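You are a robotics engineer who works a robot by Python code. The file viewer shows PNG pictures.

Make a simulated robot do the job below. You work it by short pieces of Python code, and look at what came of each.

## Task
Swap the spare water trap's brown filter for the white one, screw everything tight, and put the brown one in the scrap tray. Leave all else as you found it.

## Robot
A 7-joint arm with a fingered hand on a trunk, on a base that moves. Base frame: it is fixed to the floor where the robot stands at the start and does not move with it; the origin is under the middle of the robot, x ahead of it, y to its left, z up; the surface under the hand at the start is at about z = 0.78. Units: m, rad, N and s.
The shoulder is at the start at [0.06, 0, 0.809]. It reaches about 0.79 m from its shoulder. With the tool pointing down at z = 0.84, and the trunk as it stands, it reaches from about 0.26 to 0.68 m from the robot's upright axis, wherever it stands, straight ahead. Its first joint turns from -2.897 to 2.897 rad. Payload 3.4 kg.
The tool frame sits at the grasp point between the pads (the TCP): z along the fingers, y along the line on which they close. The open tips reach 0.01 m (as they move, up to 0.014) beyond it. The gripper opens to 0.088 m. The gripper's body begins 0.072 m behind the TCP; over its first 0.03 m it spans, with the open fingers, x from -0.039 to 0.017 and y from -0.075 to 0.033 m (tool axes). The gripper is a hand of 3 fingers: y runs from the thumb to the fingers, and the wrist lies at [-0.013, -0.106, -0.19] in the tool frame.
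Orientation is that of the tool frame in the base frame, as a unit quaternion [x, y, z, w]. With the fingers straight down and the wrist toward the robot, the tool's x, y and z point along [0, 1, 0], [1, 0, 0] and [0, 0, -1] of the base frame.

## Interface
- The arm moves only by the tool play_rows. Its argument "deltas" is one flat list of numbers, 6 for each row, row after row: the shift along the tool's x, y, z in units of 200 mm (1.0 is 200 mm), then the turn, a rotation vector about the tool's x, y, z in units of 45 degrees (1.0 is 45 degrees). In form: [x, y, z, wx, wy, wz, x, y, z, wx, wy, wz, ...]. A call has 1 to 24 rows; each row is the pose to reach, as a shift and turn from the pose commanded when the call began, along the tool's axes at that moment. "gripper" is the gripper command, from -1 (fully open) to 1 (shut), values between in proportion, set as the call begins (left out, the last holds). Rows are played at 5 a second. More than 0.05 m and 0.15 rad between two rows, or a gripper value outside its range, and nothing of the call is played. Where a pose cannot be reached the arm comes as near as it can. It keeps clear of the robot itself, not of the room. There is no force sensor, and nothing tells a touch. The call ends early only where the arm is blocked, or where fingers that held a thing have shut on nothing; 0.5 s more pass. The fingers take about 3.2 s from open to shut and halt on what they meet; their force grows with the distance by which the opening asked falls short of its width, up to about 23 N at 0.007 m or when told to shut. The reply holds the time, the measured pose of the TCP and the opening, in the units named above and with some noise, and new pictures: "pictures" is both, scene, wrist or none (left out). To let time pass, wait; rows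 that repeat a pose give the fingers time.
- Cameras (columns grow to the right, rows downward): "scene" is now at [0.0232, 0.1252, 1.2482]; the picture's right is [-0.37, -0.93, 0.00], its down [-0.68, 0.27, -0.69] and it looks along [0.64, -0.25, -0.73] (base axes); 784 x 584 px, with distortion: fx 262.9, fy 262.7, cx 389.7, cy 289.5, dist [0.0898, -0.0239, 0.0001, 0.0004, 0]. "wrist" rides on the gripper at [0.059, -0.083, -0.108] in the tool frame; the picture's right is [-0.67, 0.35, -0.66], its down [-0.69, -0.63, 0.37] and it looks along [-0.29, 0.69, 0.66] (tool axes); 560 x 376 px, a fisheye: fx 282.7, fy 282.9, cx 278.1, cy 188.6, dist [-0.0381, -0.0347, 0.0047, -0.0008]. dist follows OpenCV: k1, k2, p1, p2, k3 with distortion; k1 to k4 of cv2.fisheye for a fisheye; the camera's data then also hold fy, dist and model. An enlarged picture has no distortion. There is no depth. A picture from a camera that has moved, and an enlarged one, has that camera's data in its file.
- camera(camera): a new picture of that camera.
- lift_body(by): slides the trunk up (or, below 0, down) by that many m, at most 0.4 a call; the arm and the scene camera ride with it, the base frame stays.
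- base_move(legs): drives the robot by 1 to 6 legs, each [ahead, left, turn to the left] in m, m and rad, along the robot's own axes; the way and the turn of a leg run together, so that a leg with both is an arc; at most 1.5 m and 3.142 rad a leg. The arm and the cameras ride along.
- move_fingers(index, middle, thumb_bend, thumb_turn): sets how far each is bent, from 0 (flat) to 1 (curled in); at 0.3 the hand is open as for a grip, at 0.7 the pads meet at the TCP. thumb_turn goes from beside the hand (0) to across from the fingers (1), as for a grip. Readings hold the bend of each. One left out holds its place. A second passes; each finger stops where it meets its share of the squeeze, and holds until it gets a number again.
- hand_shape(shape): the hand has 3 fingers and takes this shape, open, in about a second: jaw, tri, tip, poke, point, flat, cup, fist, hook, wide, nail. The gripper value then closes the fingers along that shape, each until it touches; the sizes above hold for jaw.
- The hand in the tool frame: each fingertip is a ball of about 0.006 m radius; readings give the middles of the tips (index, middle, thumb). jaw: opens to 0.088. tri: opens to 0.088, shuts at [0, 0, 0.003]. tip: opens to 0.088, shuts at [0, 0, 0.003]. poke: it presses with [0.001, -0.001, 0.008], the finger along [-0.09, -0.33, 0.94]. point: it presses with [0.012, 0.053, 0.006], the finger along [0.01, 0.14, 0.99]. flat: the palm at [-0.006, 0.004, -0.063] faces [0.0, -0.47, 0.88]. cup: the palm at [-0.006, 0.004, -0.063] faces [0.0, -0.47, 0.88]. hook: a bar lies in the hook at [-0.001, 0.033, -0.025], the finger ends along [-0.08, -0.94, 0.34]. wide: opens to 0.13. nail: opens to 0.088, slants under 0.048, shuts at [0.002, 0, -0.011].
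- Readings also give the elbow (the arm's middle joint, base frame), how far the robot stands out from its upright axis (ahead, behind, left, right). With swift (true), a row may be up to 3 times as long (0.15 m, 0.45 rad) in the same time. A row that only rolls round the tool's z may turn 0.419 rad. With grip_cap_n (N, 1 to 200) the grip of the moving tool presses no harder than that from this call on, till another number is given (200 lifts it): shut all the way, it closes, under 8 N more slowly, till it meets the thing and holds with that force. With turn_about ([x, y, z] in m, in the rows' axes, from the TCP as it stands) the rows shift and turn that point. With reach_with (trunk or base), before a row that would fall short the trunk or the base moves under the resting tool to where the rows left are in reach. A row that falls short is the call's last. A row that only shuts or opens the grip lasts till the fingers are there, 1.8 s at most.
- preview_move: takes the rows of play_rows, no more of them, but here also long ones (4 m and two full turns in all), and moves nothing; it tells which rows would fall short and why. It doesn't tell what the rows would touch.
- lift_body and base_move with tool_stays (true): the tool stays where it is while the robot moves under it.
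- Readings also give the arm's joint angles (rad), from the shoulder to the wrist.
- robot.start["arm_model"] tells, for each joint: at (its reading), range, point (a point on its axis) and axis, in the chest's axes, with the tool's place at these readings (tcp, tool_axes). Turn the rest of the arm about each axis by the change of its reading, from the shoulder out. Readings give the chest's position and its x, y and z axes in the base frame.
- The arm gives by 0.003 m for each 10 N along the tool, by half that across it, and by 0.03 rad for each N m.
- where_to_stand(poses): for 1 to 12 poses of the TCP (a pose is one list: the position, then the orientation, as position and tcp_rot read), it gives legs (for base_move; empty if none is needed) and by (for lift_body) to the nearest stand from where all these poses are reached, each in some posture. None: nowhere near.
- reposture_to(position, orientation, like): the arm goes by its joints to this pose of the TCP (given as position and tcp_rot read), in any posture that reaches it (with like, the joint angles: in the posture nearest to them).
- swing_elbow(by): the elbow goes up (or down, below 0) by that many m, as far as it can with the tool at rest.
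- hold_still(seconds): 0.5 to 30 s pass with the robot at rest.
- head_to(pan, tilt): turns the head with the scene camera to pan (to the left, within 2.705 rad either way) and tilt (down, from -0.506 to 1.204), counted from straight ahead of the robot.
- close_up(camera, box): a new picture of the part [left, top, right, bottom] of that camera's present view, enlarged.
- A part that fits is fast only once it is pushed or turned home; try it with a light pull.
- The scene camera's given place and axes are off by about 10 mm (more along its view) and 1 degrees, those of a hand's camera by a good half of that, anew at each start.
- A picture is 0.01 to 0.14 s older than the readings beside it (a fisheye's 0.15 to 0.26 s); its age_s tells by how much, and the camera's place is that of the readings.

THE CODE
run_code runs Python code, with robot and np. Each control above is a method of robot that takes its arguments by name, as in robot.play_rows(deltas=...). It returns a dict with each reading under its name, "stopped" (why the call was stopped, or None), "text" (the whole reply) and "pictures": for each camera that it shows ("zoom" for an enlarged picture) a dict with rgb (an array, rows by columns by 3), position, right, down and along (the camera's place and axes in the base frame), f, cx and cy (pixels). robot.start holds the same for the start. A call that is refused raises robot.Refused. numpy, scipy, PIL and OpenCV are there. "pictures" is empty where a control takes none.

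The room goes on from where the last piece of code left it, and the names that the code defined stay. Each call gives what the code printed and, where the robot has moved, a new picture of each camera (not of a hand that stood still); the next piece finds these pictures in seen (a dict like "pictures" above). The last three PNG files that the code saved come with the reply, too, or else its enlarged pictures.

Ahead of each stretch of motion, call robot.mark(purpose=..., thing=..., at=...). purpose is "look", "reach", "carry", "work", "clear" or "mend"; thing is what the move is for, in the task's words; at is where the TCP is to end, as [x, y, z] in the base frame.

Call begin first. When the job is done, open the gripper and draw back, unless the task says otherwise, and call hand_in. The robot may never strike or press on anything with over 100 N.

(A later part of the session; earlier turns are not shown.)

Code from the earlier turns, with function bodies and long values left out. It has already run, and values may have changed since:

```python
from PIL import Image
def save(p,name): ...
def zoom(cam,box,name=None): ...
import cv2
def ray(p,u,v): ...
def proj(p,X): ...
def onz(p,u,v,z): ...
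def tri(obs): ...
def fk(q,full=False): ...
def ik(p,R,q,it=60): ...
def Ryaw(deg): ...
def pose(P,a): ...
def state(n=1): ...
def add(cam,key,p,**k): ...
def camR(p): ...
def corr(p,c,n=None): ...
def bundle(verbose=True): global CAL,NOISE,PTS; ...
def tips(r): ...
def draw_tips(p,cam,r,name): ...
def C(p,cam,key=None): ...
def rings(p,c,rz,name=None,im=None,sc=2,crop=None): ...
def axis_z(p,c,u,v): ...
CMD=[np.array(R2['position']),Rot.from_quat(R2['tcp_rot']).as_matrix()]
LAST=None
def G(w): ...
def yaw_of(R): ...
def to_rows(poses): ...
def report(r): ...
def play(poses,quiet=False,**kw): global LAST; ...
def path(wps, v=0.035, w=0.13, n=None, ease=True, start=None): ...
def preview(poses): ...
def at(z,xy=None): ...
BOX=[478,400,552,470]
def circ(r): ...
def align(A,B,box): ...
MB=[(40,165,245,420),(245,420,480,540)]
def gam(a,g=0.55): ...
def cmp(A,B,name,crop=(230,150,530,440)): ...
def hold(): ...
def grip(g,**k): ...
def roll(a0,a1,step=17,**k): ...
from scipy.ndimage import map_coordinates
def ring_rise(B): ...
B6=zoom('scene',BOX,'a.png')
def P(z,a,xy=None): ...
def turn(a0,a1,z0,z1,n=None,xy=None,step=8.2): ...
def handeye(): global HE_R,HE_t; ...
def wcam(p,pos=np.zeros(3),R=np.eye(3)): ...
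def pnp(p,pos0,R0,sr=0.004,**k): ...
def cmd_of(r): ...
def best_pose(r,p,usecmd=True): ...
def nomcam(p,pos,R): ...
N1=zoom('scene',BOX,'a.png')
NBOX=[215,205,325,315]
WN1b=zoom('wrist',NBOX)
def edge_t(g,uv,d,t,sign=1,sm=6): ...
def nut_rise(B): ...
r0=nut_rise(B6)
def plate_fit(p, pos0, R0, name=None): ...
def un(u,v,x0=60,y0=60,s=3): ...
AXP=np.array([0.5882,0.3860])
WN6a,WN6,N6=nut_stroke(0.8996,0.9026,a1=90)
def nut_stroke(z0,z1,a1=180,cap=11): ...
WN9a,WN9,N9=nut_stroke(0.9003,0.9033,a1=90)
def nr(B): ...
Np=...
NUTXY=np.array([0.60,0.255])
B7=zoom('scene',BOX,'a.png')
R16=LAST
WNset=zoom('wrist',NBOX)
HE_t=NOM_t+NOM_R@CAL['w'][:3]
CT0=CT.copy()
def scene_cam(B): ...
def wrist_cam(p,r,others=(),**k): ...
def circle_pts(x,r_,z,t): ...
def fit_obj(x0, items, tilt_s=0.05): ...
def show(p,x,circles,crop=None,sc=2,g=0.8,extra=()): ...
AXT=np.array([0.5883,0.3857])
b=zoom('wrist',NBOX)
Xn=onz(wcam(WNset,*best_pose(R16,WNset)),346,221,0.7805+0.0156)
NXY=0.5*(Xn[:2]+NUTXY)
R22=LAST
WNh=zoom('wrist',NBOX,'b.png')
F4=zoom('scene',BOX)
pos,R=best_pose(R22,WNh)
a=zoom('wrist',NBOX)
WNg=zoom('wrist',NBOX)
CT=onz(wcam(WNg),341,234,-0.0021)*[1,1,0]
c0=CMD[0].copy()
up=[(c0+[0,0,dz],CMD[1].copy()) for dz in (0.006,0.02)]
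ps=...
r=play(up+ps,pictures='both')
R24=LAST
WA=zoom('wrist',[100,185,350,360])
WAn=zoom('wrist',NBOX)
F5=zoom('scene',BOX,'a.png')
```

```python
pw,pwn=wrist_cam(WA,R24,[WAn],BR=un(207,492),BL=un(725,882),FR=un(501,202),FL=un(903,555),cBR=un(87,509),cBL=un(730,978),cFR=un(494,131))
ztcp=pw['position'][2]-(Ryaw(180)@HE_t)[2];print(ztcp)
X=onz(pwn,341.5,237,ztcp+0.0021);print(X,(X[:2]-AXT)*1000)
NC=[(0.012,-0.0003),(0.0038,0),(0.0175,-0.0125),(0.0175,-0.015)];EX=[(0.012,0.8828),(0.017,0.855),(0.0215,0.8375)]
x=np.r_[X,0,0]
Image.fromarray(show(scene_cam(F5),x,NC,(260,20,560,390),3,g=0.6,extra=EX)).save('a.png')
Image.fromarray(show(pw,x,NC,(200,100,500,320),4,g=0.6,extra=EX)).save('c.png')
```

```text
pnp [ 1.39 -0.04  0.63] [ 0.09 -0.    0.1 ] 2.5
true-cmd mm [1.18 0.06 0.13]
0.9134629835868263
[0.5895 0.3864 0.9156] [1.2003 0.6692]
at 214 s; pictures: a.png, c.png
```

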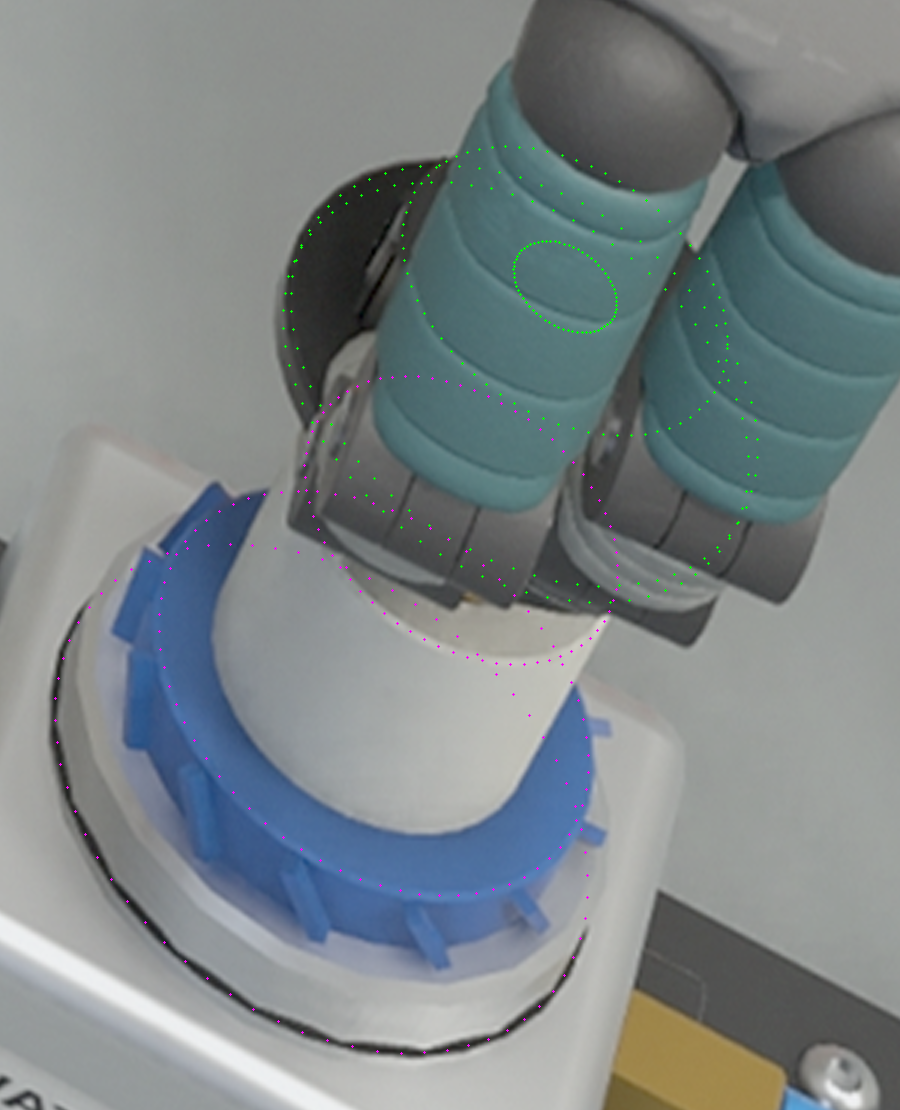

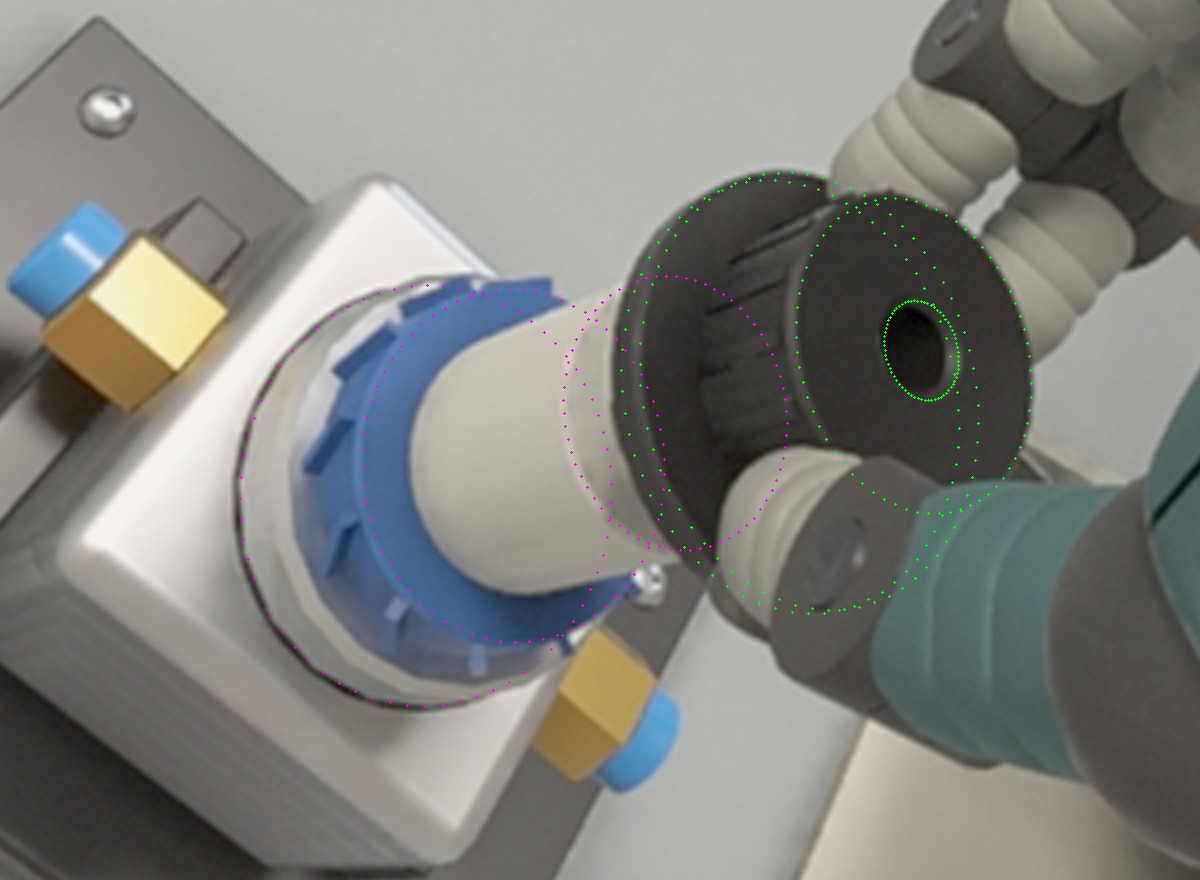

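```python
XY=AXP+[-0.0009,-0.0007]
r=play([P(z,180,XY) for z in (0.9115,0.909,0.907,0.905,0.903,0.901,0.8997)],pictures='both');R25=LAST
WBn=zoom('wrist',NBOX);Image.fromarray(gam(np.hstack([WAn['rgb'],WBn['rgb']]))).save('b.png')
T0=zoom('scene',BOX);print(nr(T0),(nut_rise(T0)-r0).round(1))
cmp(Np,T0,'a.png',crop=(270,80,550,360))
```

```text
t 215.5 stop None pos [0.5852 0.3848 0.9001] err mm [-1.   0.2  0.4] yaw 179.8 roterr deg [-0.08  0.24 -0.16] w 0.0157
   q [0.035, 0.691, 0.534, 1.332, -0.04, 1.782, -2.642] tips [[0.005, 0.0122, 0.003], [-0.0093, 0.0111, 0.0031], [-0.0007, -0.0187, 0.0027]] chest [0.176, 0.2471, 0.9871]
7.299999999999972 [-2.8  2.4  5.9  8.5  8.6  8.5  8.   7.7  7.3  6.9  6.1  5.7  5.3  3.9  3.7  3.   1.7  1.2  0.5 -0.5 -1.  -1.5]
shift [-0.1597 -2.0184]
at 215 s; pictures: scene, wrist, b.png, a.png
```

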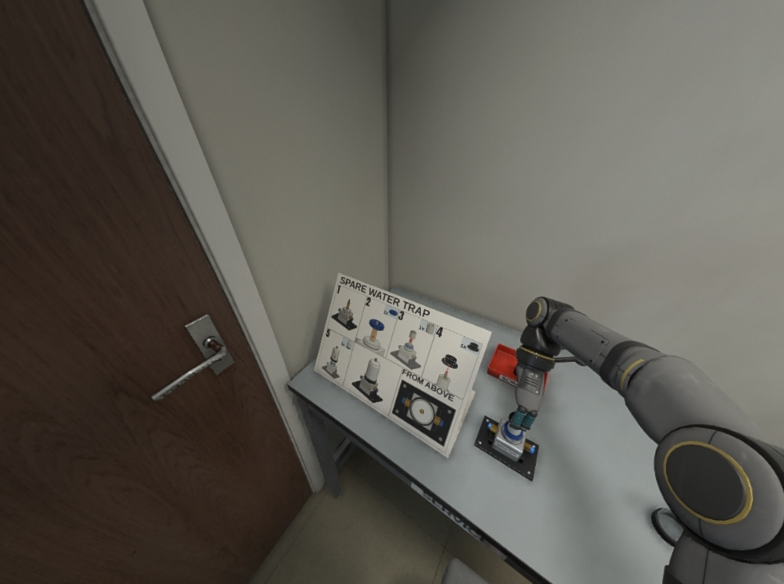

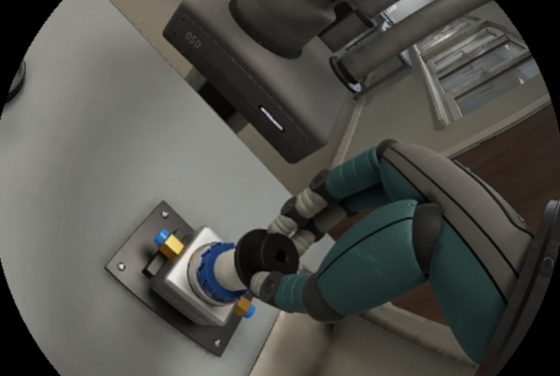

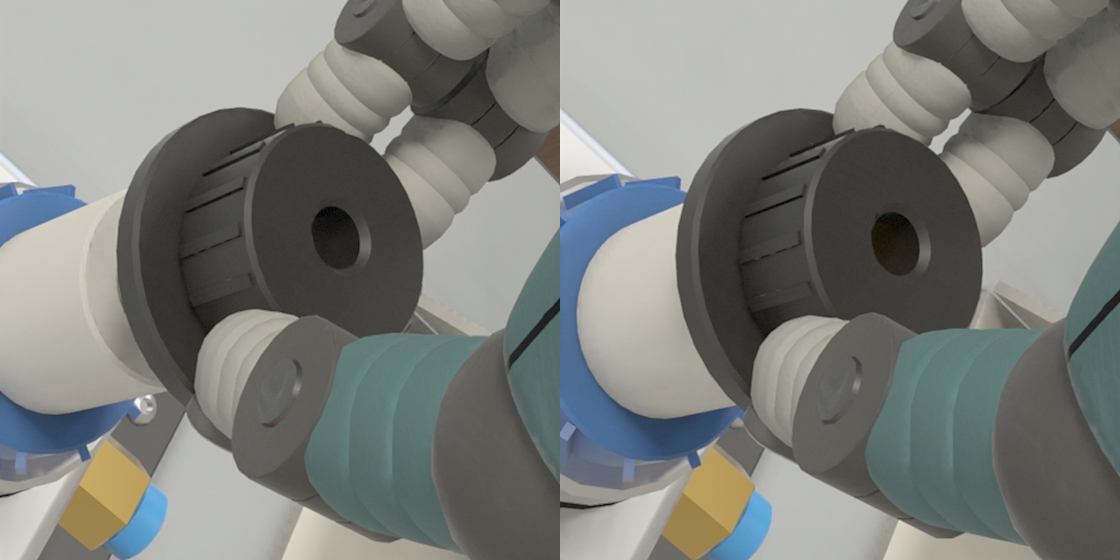

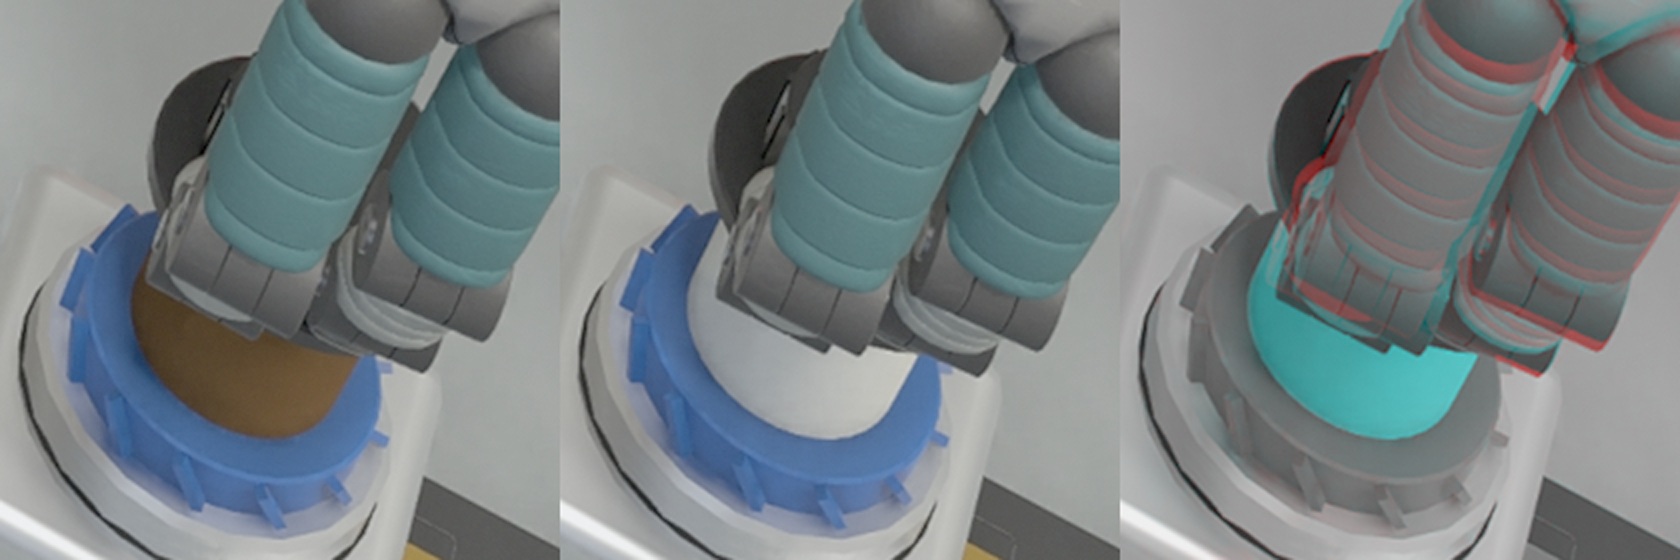

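```python
robot.mark(purpose='work',thing="black filter nut: screw on",at=list(at(0.897)))
AXP=np.array([0.5880,0.3858])
CT=np.array([-0.0008,-0.0014,0])
r=play(turn(180,0,0.8997,0.8988),pictures='both');print(circ(r));a=zoom('wrist',NBOX)
CT=np.array([-0.0003,-0.0007,0])
grip(G(0.042),quiet=True)
r=play(turn(0,180,0.8988,0.9003,step=17),pictures='both');b=zoom('wrist',NBOX)
Image.fromarray(gam(np.hstack([a['rgb'],b['rgb']]))).save('b.png')
T1=zoom('scene',BOX);print(nr(T1),(nut_rise(T1)-r0).round(1))
cmp(T0,T1,'a.png',crop=(270,80,550,360))
```

```text
t 220.5 stop None pos [0.5903 0.3855 0.8999] err mm [ 0.9 -1.1  1.1] yaw -0.1 roterr deg [-0.08 -0.4  -0.08] w 0.0163
   q [0.787, -0.251, 1.183, 2.307, -0.122, 0.337, 0.562] tips [[0.0044, 0.0131, 0.0031], [-0.0093, 0.0111, 0.0031], [-0.0005, -0.0179, 0.0038]] chest [0.1736, 0.2471, 0.9884]
(array([-0.0004, -0.002 ]), np.float64(0.01586982043993684))
t 225.3 stop None pos [0.5892 0.3857 0.901 ] err mm [1.9 0.2 0.7] yaw 180.0 roterr deg [ 0.08 -0.08  0.  ] w 0.0419
   q [-0.052, 0.672, 0.401, 1.319, 0.019, 1.785, -2.697] tips [[0.0054, 0.027, 0.0037], [-0.0092, 0.0271, 0.003], [-0.0011, -0.0283, 0.0017]] chest [0.1759, 0.2471, 0.9879]
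6.399999999999977 [-13.   -4.    5.7   7.7   7.6   7.4   7.1   6.7   6.4   6.3   5.4   5.    4.7   3.5   3.5   2.9   1.6   1.2   0.7  -0.2  -0.8  -1.2]
shift [-0.5901  0.0857]
at 225 s; pictures: scene, wrist, b.png, a.png
```

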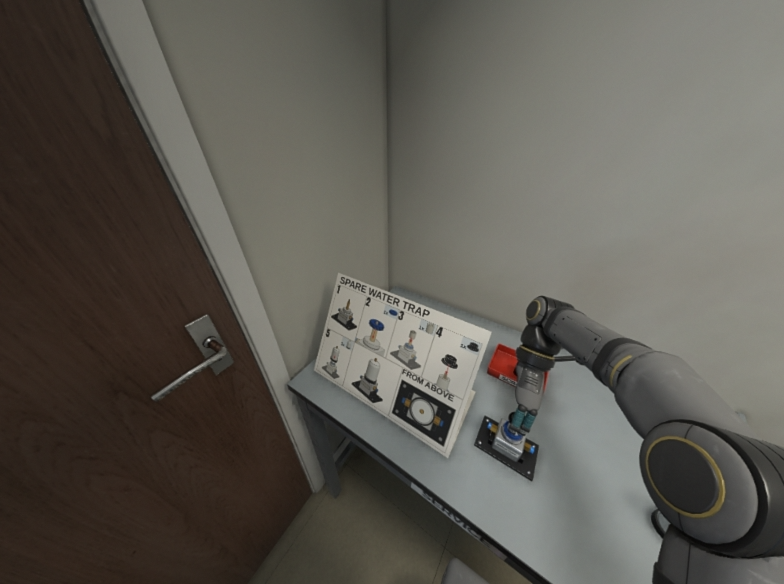

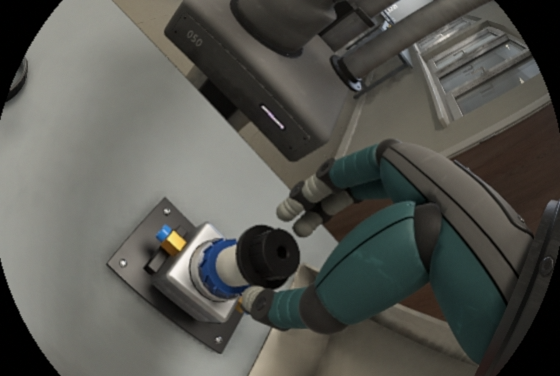

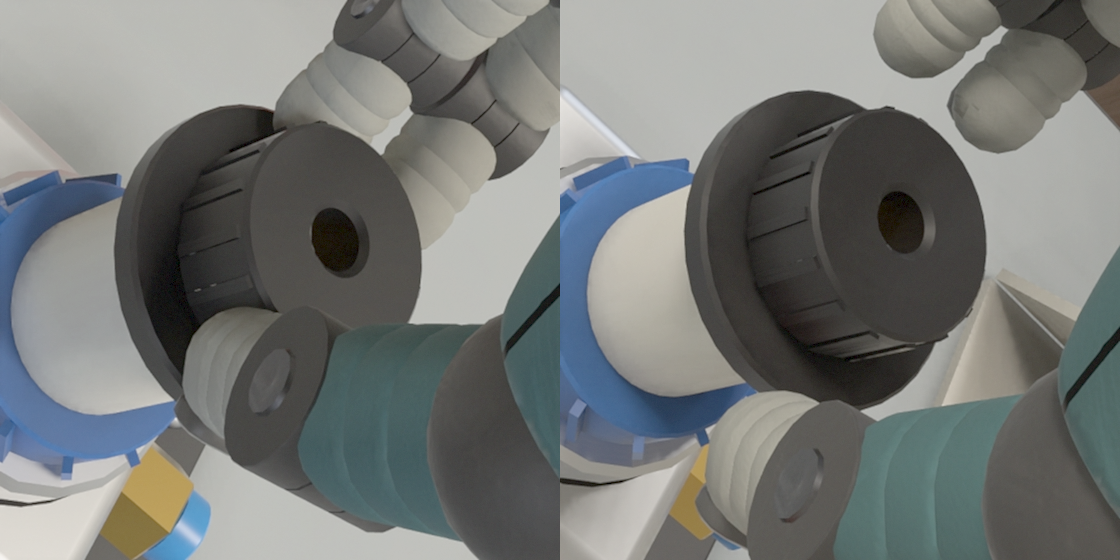

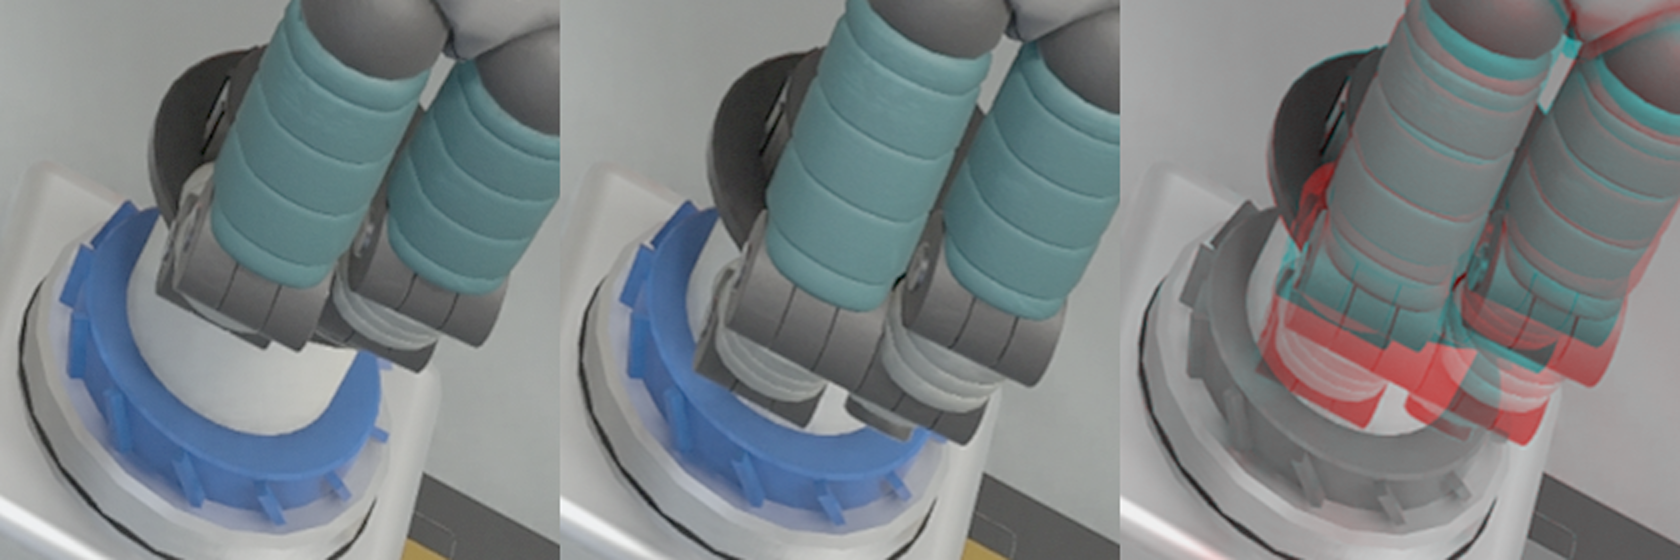

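```python
def screw_stroke(z,cap=11,a1=0,back=True,dz=0.0008):
    r=grip(1.0,grip_cap_n=cap,quiet=True);a=zoom('wrist',NBOX)
    r=play(turn(180,a1,z,z-dz*(180-a1)/180),pictures='both');b=zoom('wrist',NBOX)
    if r['stopped'] or not back: return a,b,None
    grip(G(0.042),quiet=True)
    play(turn(a1,180,CMD[0][2],z-0.0005,step=17),quiet=True)
    return a,b,zoom('scene',BOX)
prev=nr(T1);z=0.9003;HIST=[]
for k in range(5):
    a,b,T=screw_stroke(z);HIST.append((a,b,T))
    if T is None: break
    z-=0.0005;cur=nr(T);print('half turns',k+2,'height px',cur)
    if prev-cur<0.25: break
    prev=cur
Image.fromarray(gam(np.hstack([a['rgb'],b['rgb']]))).save('b.png')
if T is not None: cmp(T1,T,'a.png',crop=(270,80,550,360))
```

```text
t 232.3 stop None pos [0.589  0.3864 0.9009] err mm [0.3 0.3 1.4] yaw 0.2 roterr deg [-0.24 -0.08  0.16] w 0.0176
   q [0.641, -0.188, 1.058, 2.307, -0.312, 0.356, 0.717] tips [[0.005, 0.013, 0.0024], [-0.0088, 0.0118, 0.0017], [0.0012, -0.0175, 0.0019]] chest [0.175, 0.2472, 0.988]
half turns 2 height px 5.59999999999998
t 243.8 stop None pos [0.5885 0.3862 0.8992] err mm [-0.2  0.1  0.2] yaw 0.0 roterr deg [-0.16 -0.16  0.  ] w 0.0191
   q [0.468, -0.145, 0.906, 2.313, -0.471, 0.367, 0.859] tips [[0.0054, 0.0144, 0.003], [-0.0097, 0.016, 0.0038], [-0.0001, -0.0178, 0.0025]] chest [0.1755, 0.2463, 0.9883]
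half turns 3 height px 4.499999999999984
t 255.4 stop None pos [0.59   0.3864 0.8992] err mm [1.3 0.3 0.7] yaw -0.2 roterr deg [-0.08 -0.41 -0.16] w 0.0175
   q [0.365, -0.129, 0.812, 2.316, -0.534, 0.372, 0.918] tips [[0.005, 0.0145, 0.0032], [-0.0097, 0.0154, 0.0042], [-0.0003, -0.018, 0.0032]] chest [0.1752, 0.2472, 0.9878]
half turns 4 height px 3.7999999999999865
t 266.9 stop None pos [0.5874 0.386  0.8984] err mm [-1.3 -0.1  0.4] yaw -0.2 roterr deg [-0.41 -0.08 -0.16] w 0.0183
   q [0.274, -0.113, 0.726, 2.311, -0.565, 0.389, 0.939] tips [[0.0055, 0.0137, 0.0028], [-0.0097, 0.0143, 0.0022], [0.0003, -0.017, 0.0006]] chest [0.1742, 0.2478, 0.9875]
half turns 5 height px 2.6999999999999904
t 278.1 stop None pos [0.5896 0.3864 0.8979] err mm [0.9 0.3 0.4] yaw 0.2 roterr deg [-0.16 -0.32  0.16] w 0.0193
   q [0.155, -0.103, 0.609, 2.314, -0.609, 0.386, 0.974] tips [[0.0055, 0.0145, 0.0042], [-0.0099, 0.0163, 0.0024], [-0.0013, -0.0183, 0.0016]] chest [0.1743, 0.2477, 0.9877]
half turns 6 height px 1.8999999999999932
shift [-0.1014  0.5573]
at 283 s; pictures: scene, wrist, b.png, a.png
```

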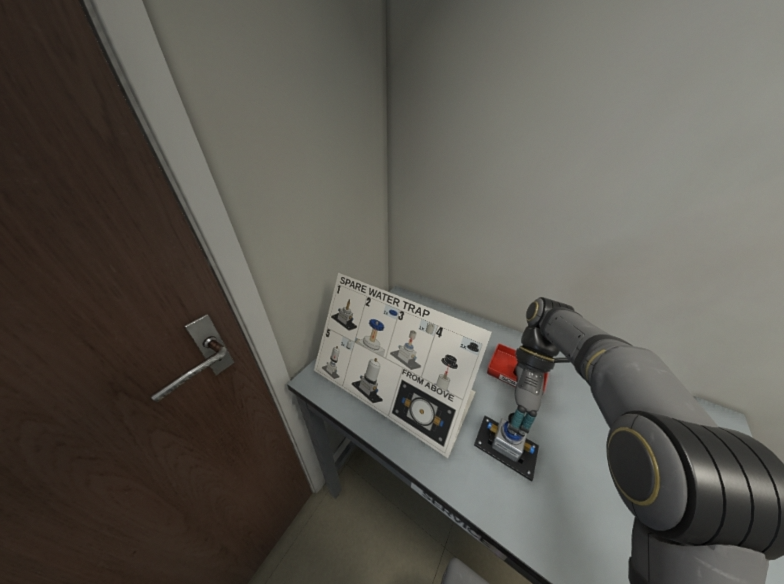

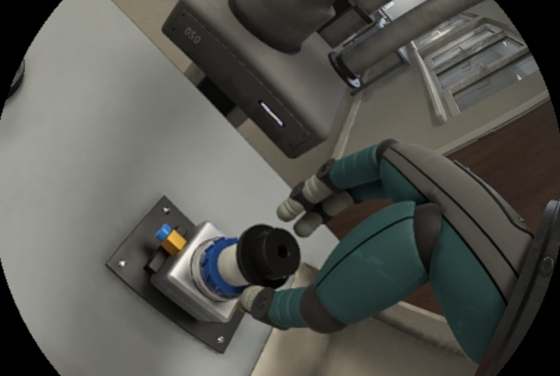

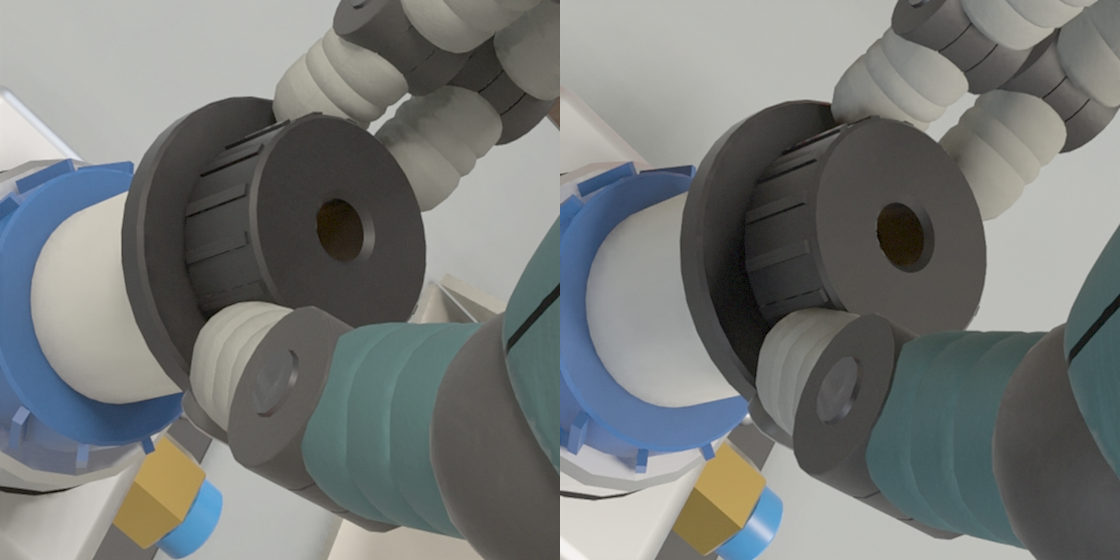

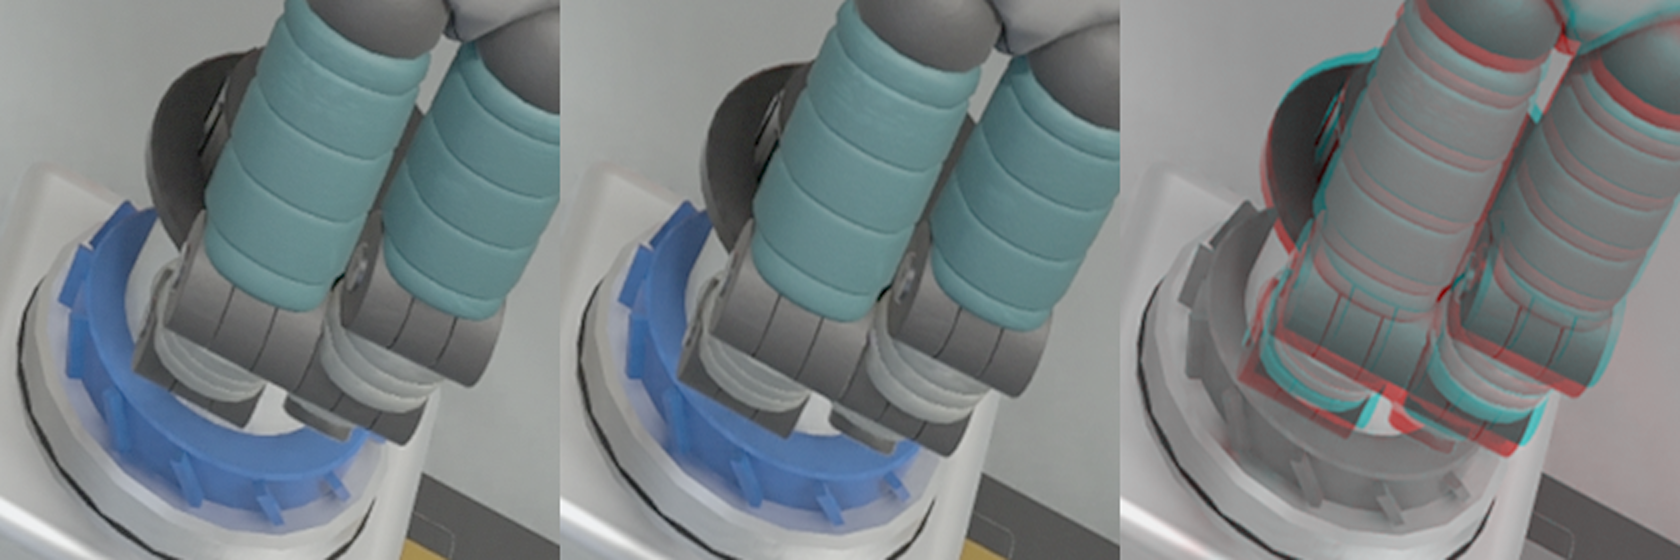

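```python
print(z)
a,b,T=screw_stroke(z);HIST.append((a,b,T));z-=0.0005;print('7:',nr(T))
T7=T
a,b,_=screw_stroke(z,cap=200,back=False,dz=0.0005);HIST.append((a,b,None));print(circ(LAST))
Image.fromarray(gam(np.hstack([a['rgb'],b['rgb'],WN1b['rgb']]))).save('b.png')
T8=zoom('scene',BOX);cmp(N1,T8,'a.png',crop=(270,80,550,360))
```

```text
0.8978000000000003
t 289.4 stop None pos [0.5903 0.3859 0.8978] err mm [ 1.6 -0.2  0.8] yaw -0.1 roterr deg [-0.16 -0.16 -0.08] w 0.0167
   q [0.098, -0.099, 0.555, 2.314, -0.632, 0.393, 0.995] tips [[0.0055, 0.0143, 0.0041], [-0.0095, 0.0162, 0.0037], [0.0006, -0.0184, 0.0017]] chest [0.1743, 0.2473, 0.9873]
7: 0.7999999999999972
t 300.9 stop None pos [0.5882 0.387  0.8966] err mm [-0.5  0.9 -0.2] yaw -0.2 roterr deg [-0.24  0.08 -0.24] w 0.0162
   q [0.024, -0.094, 0.489, 2.314, -0.648, 0.4, 1.012] tips [[0.0057, 0.0126, 0.0034], [-0.0096, 0.0125, 0.0034], [0.0004, -0.0161, 0.002]] chest [0.1743, 0.2475, 0.9874]
(array([-0.0019, -0.0008]), np.float64(0.015424016667434962))
shift [ 2.1965 -0.4802]
at 301 s; pictures: scene, wrist, b.png, a.png
```

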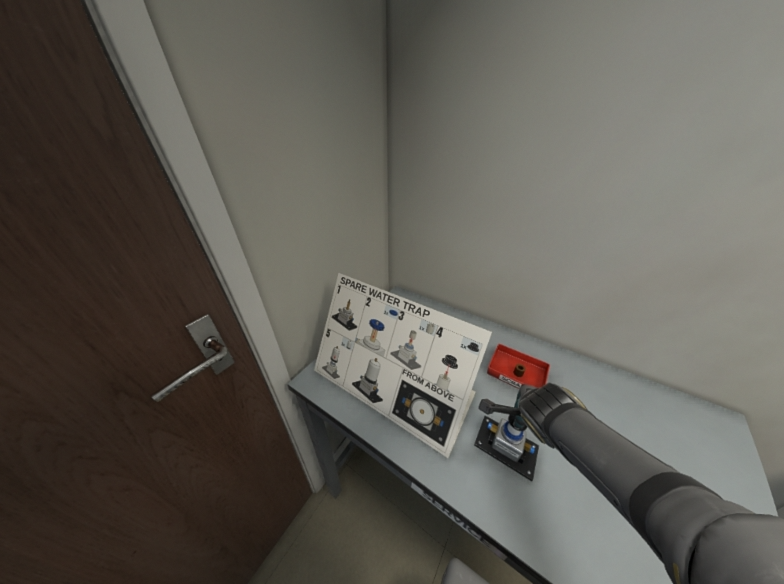

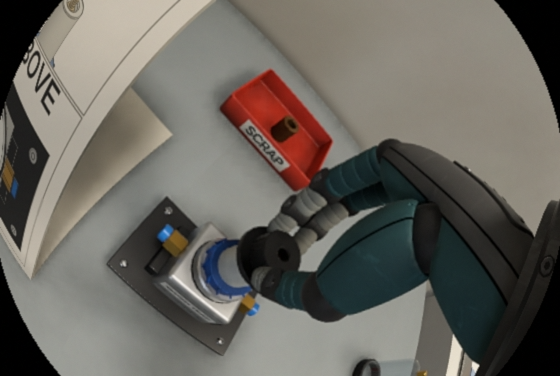

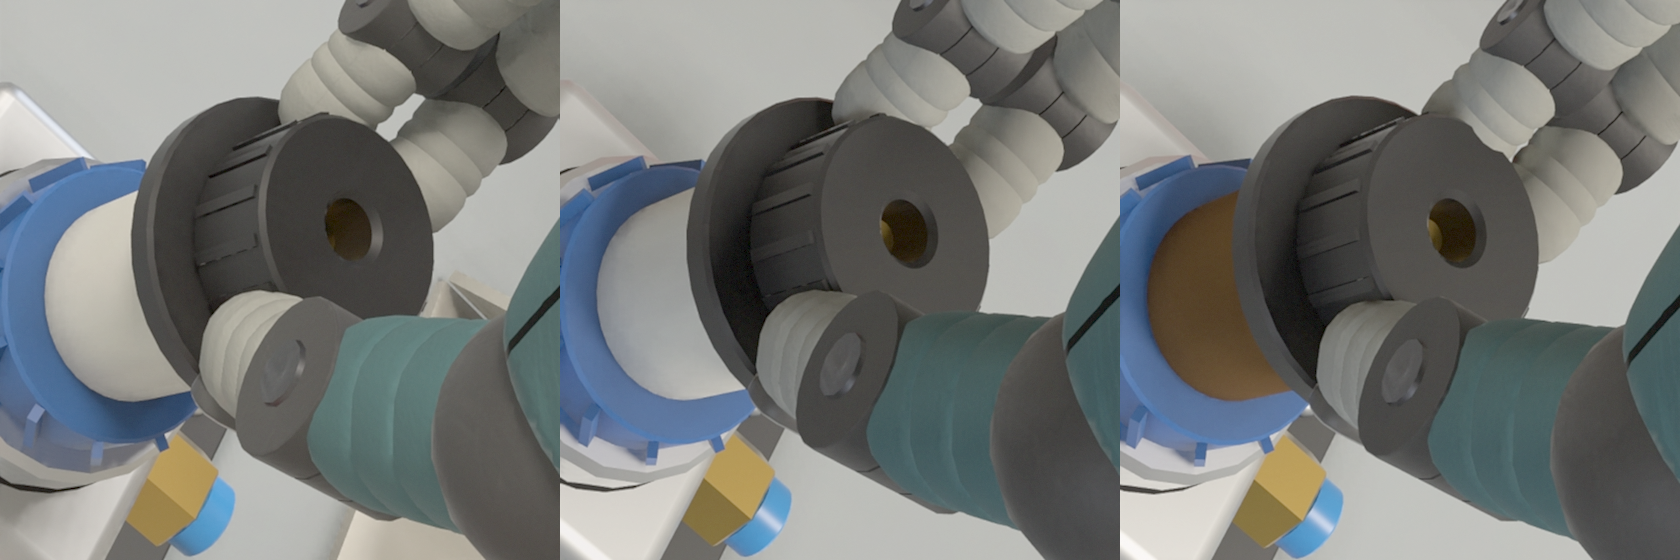

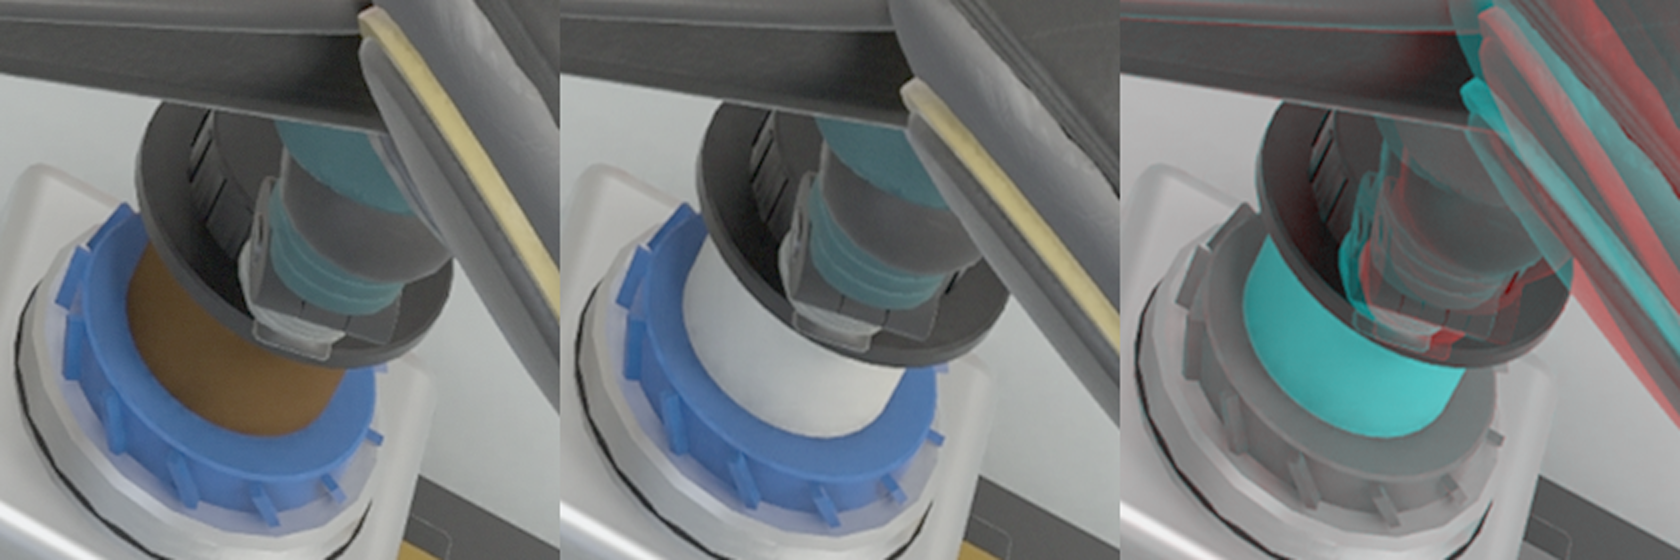

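```python
grip(G(0.042),quiet=True)
play(turn(0,135,CMD[0][2],0.8968,step=17),quiet=True)
r=grip(1.0);a=zoom('wrist',NBOX);Ta=zoom('scene',BOX)
r=play(turn(135,78,0.8968,0.8967),pictures='both');b=zoom('wrist',NBOX);Tb=zoom('scene',BOX)
Image.fromarray(gam(np.hstack([a['rgb'],b['rgb']]))).save('b.png')
cmp(B6,Tb,'a.png',crop=(300,90,520,290))
```

```text
t 306.7 stop None pos [0.5877 0.386  0.8962] err mm [ 0.4 -0.1 -0.6] yaw 134.8 roterr deg [-0.13  0.32 -0.23] w 0.0188
   q [-0.298, 0.494, -0.171, 1.569, 0.579, 1.534, -2.377] tips [[0.0059, 0.0139, 0.0025], [-0.0093, 0.014, 0.0031], [-0.0003, -0.016, 0.0021]] chest [0.1748, 0.247, 0.9874]
t 308.8 stop None pos [0.5853 0.3856 0.897 ] err mm [-2.6 -0.9  0.3] yaw 78.1 roterr deg [0.26 0.32 0.07] w 0.0157
   q [-0.319, 0.157, -0.239, 2.044, 0.855, 0.937, -1.796] tips [[0.0045, 0.0138, 0.0026], [-0.0093, 0.014, 0.0031], [-0.0023, -0.0151, 0.0021]] chest [0.174, 0.247, 0.9874]
shift [ 2.0666 -2.0227]
at 309 s; pictures: scene, wrist, b.png, a.png
```

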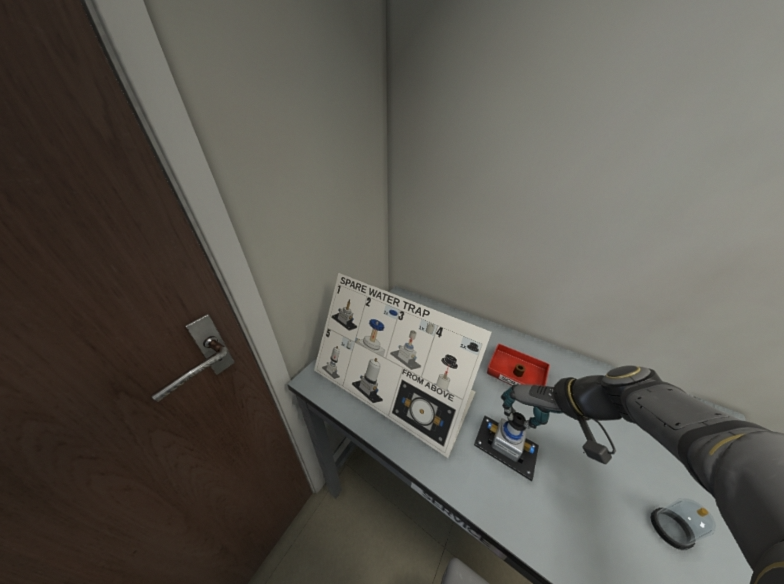

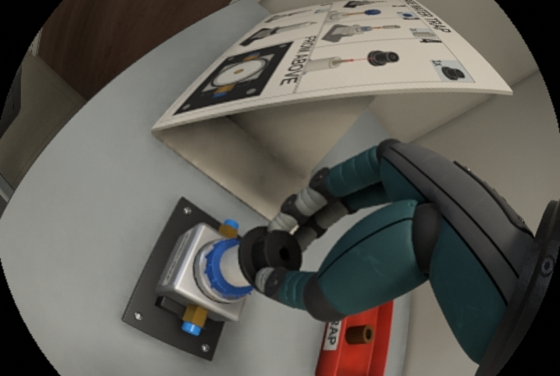

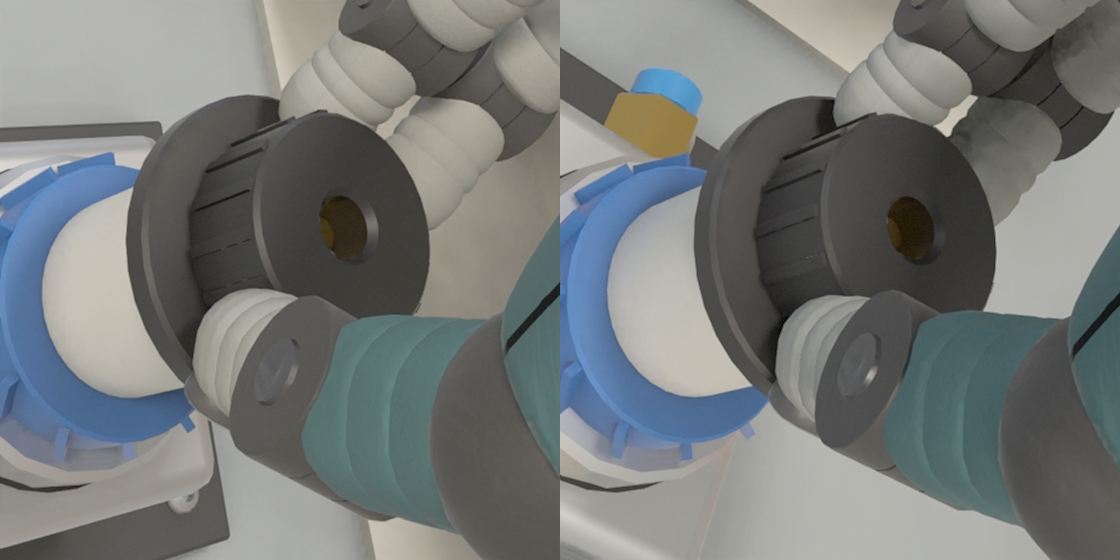

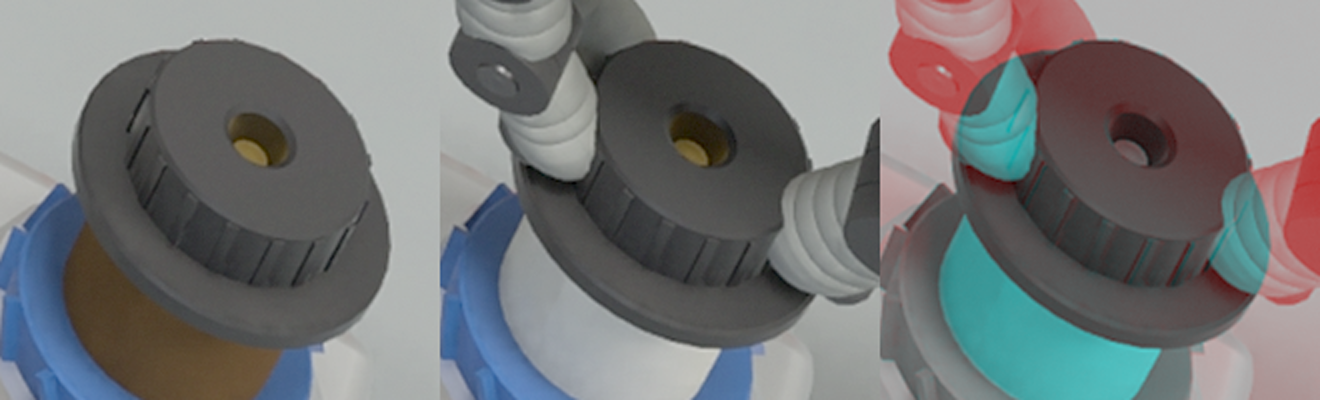

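```python
r=play(turn(78,65,0.8967,0.8967),pictures='both');c=zoom('wrist',NBOX);Tc=zoom('scene',BOX)
Image.fromarray(gam(np.hstack([b['rgb'],c['rgb']]))).save('b.png')
cmp(Tb,Tc,'a.png',crop=(300,90,520,290))
def unwrap(B,r_,z0,z1,a0=110,a1=250,c=None):
    p=scene_cam(B);c=PTS['nut'] if c is None else c
    an=np.radians(np.arange(a0,a1,0.125));zs=np.linspace(z1,z0,70)
    A,Z=np.meshgrid(an,zs);uv=proj(p,np.c_[c[0]+r_*np.cos(A.ravel()),c[1]+r_*np.sin(A.ravel()),Z.ravel()])
    g=map_coordinates(p['rgb'].mean(2),[uv[:,1],uv[:,0]],order=3).reshape(A.shape)
    return np.clip(g*4,0,255).astype(np.uint8)
Image.fromarray(np.vstack([unwrap(B,0.0124,0.888,0.899) for B in (B6,N1,T8,Ta,Tb,Tc)])).save('c.png')
```

```text
t 310.0 stop None pos [0.5856 0.3859 0.897 ] err mm [-2.4 -0.7  0.3] yaw 65.0 roterr deg [0.05 0.22 0.04] w 0.0158
   q [-0.346, 0.075, -0.234, 2.142, 0.871, 0.764, -1.62] tips [[0.0045, 0.0138, 0.0026], [-0.009, 0.0144, 0.0016], [-0.001, -0.015, 0.0013]] chest [0.1741, 0.2471, 0.9874]
shift [-0.0931  0.106 ]
at 310 s; pictures: scene, wrist, b.png, a.png, c.png
```

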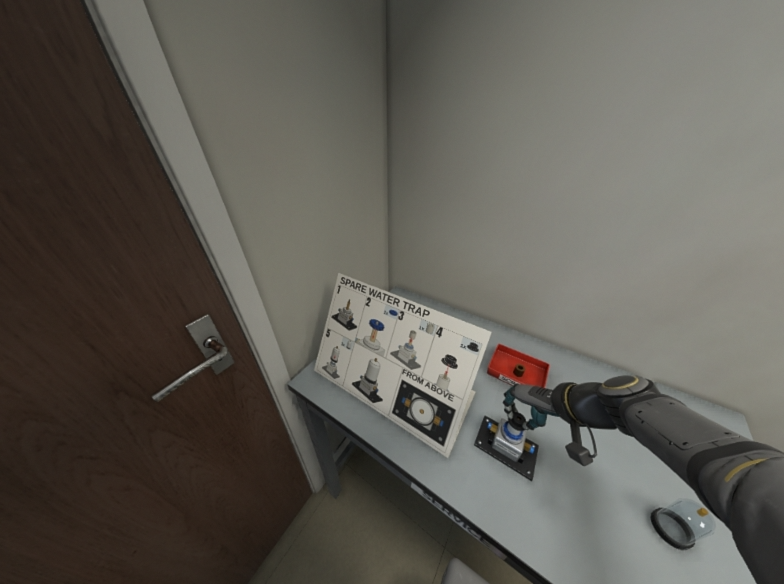

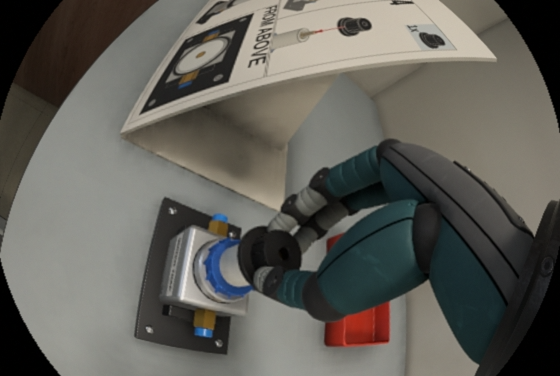

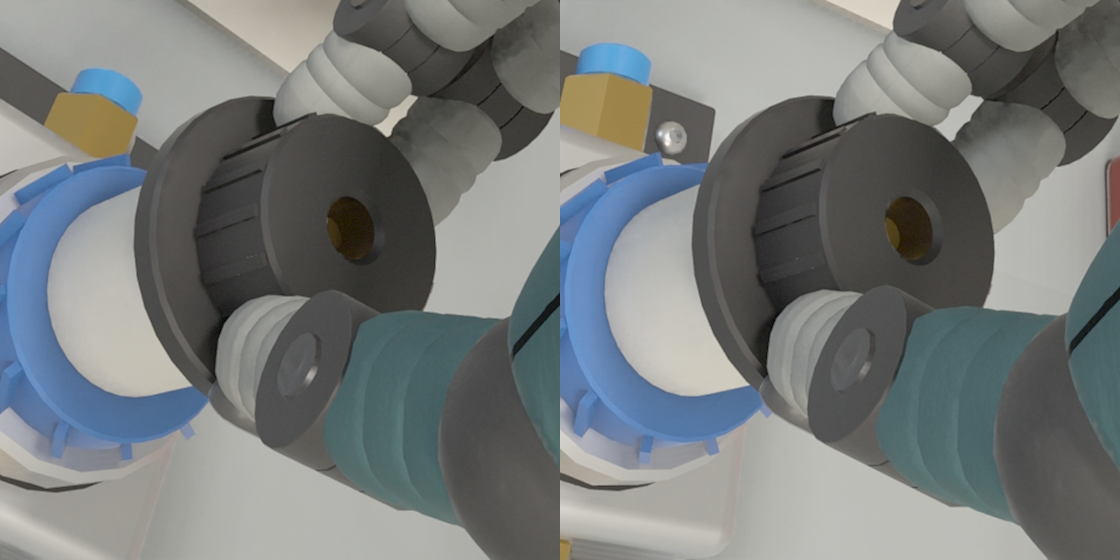

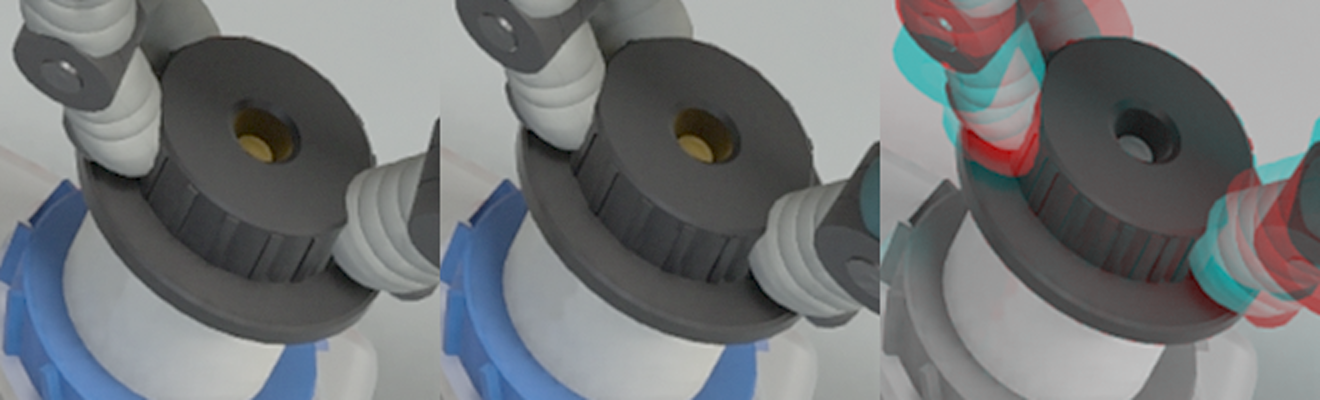

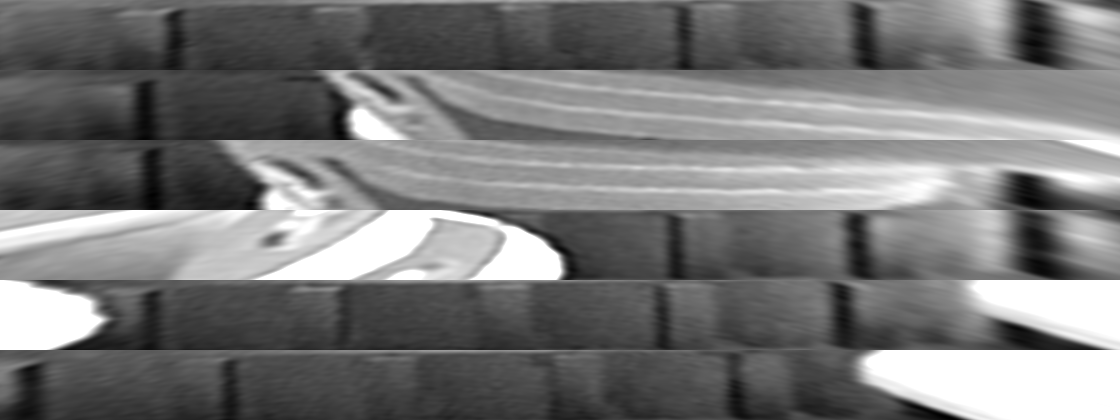

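```python
def arc_edges(B,r_,z,angs,sign,c=None,rng=4):
    p=C(B7,'s','s15');g=gam(B['rgb']).mean(2).astype(float);c=PTS['nut'];Ns=[];ts=[]
    sh=align(B7['rgb'],B['rgb'],MB)[1]
    for ang in np.radians(angs):
        X=np.array([c[0]+r_*np.cos(ang),c[1]+r_*np.sin(ang),z])
        uv=proj(p,X)[0];tg=proj(p,X+0.001*np.array([-np.sin(ang),np.cos(ang),0]))[0]-uv;n=np.array([-tg[1],tg[0]]);n/=np.linalg.norm(n)
        if n@(uv-proj(p,[c[0],c[1],z])[0])<0:n=-n
        ts.append(edge_t(g,uv+sh,n,np.arange(-rng,rng,0.05),sign=sign,sm=12)[0])
    return np.array(ts)
for nm,B in dict(B6=B6,Ta=Ta,Tb=Tb,Tc=Tc,N6=N6,N9=N9).items():
    top=arc_edges(B,0.012,0.899,np.arange(-35,25,1.5),1,rng=4 if nm[0]!='N' else 11);o=arc_edges(B,0.0218,0.8375,np.arange(150,215,1.5),1)
    print(nm,top.mean().round(2),o.mean().round(2),'height mm',((top.mean()+o.mean())/2.2).round(2))
```

```text
B6 0.88 -0.15 height mm 0.33
Ta 0.35 -0.23 height mm 0.06
Tb 0.79 -0.32 height mm 0.22
Tc 0.72 -0.31 height mm 0.18
N6 6.61 -0.18 height mm 2.92
N9 9.15 -0.19 height mm 4.08
at 310 s; pictures: none, as the robot has not moved
```

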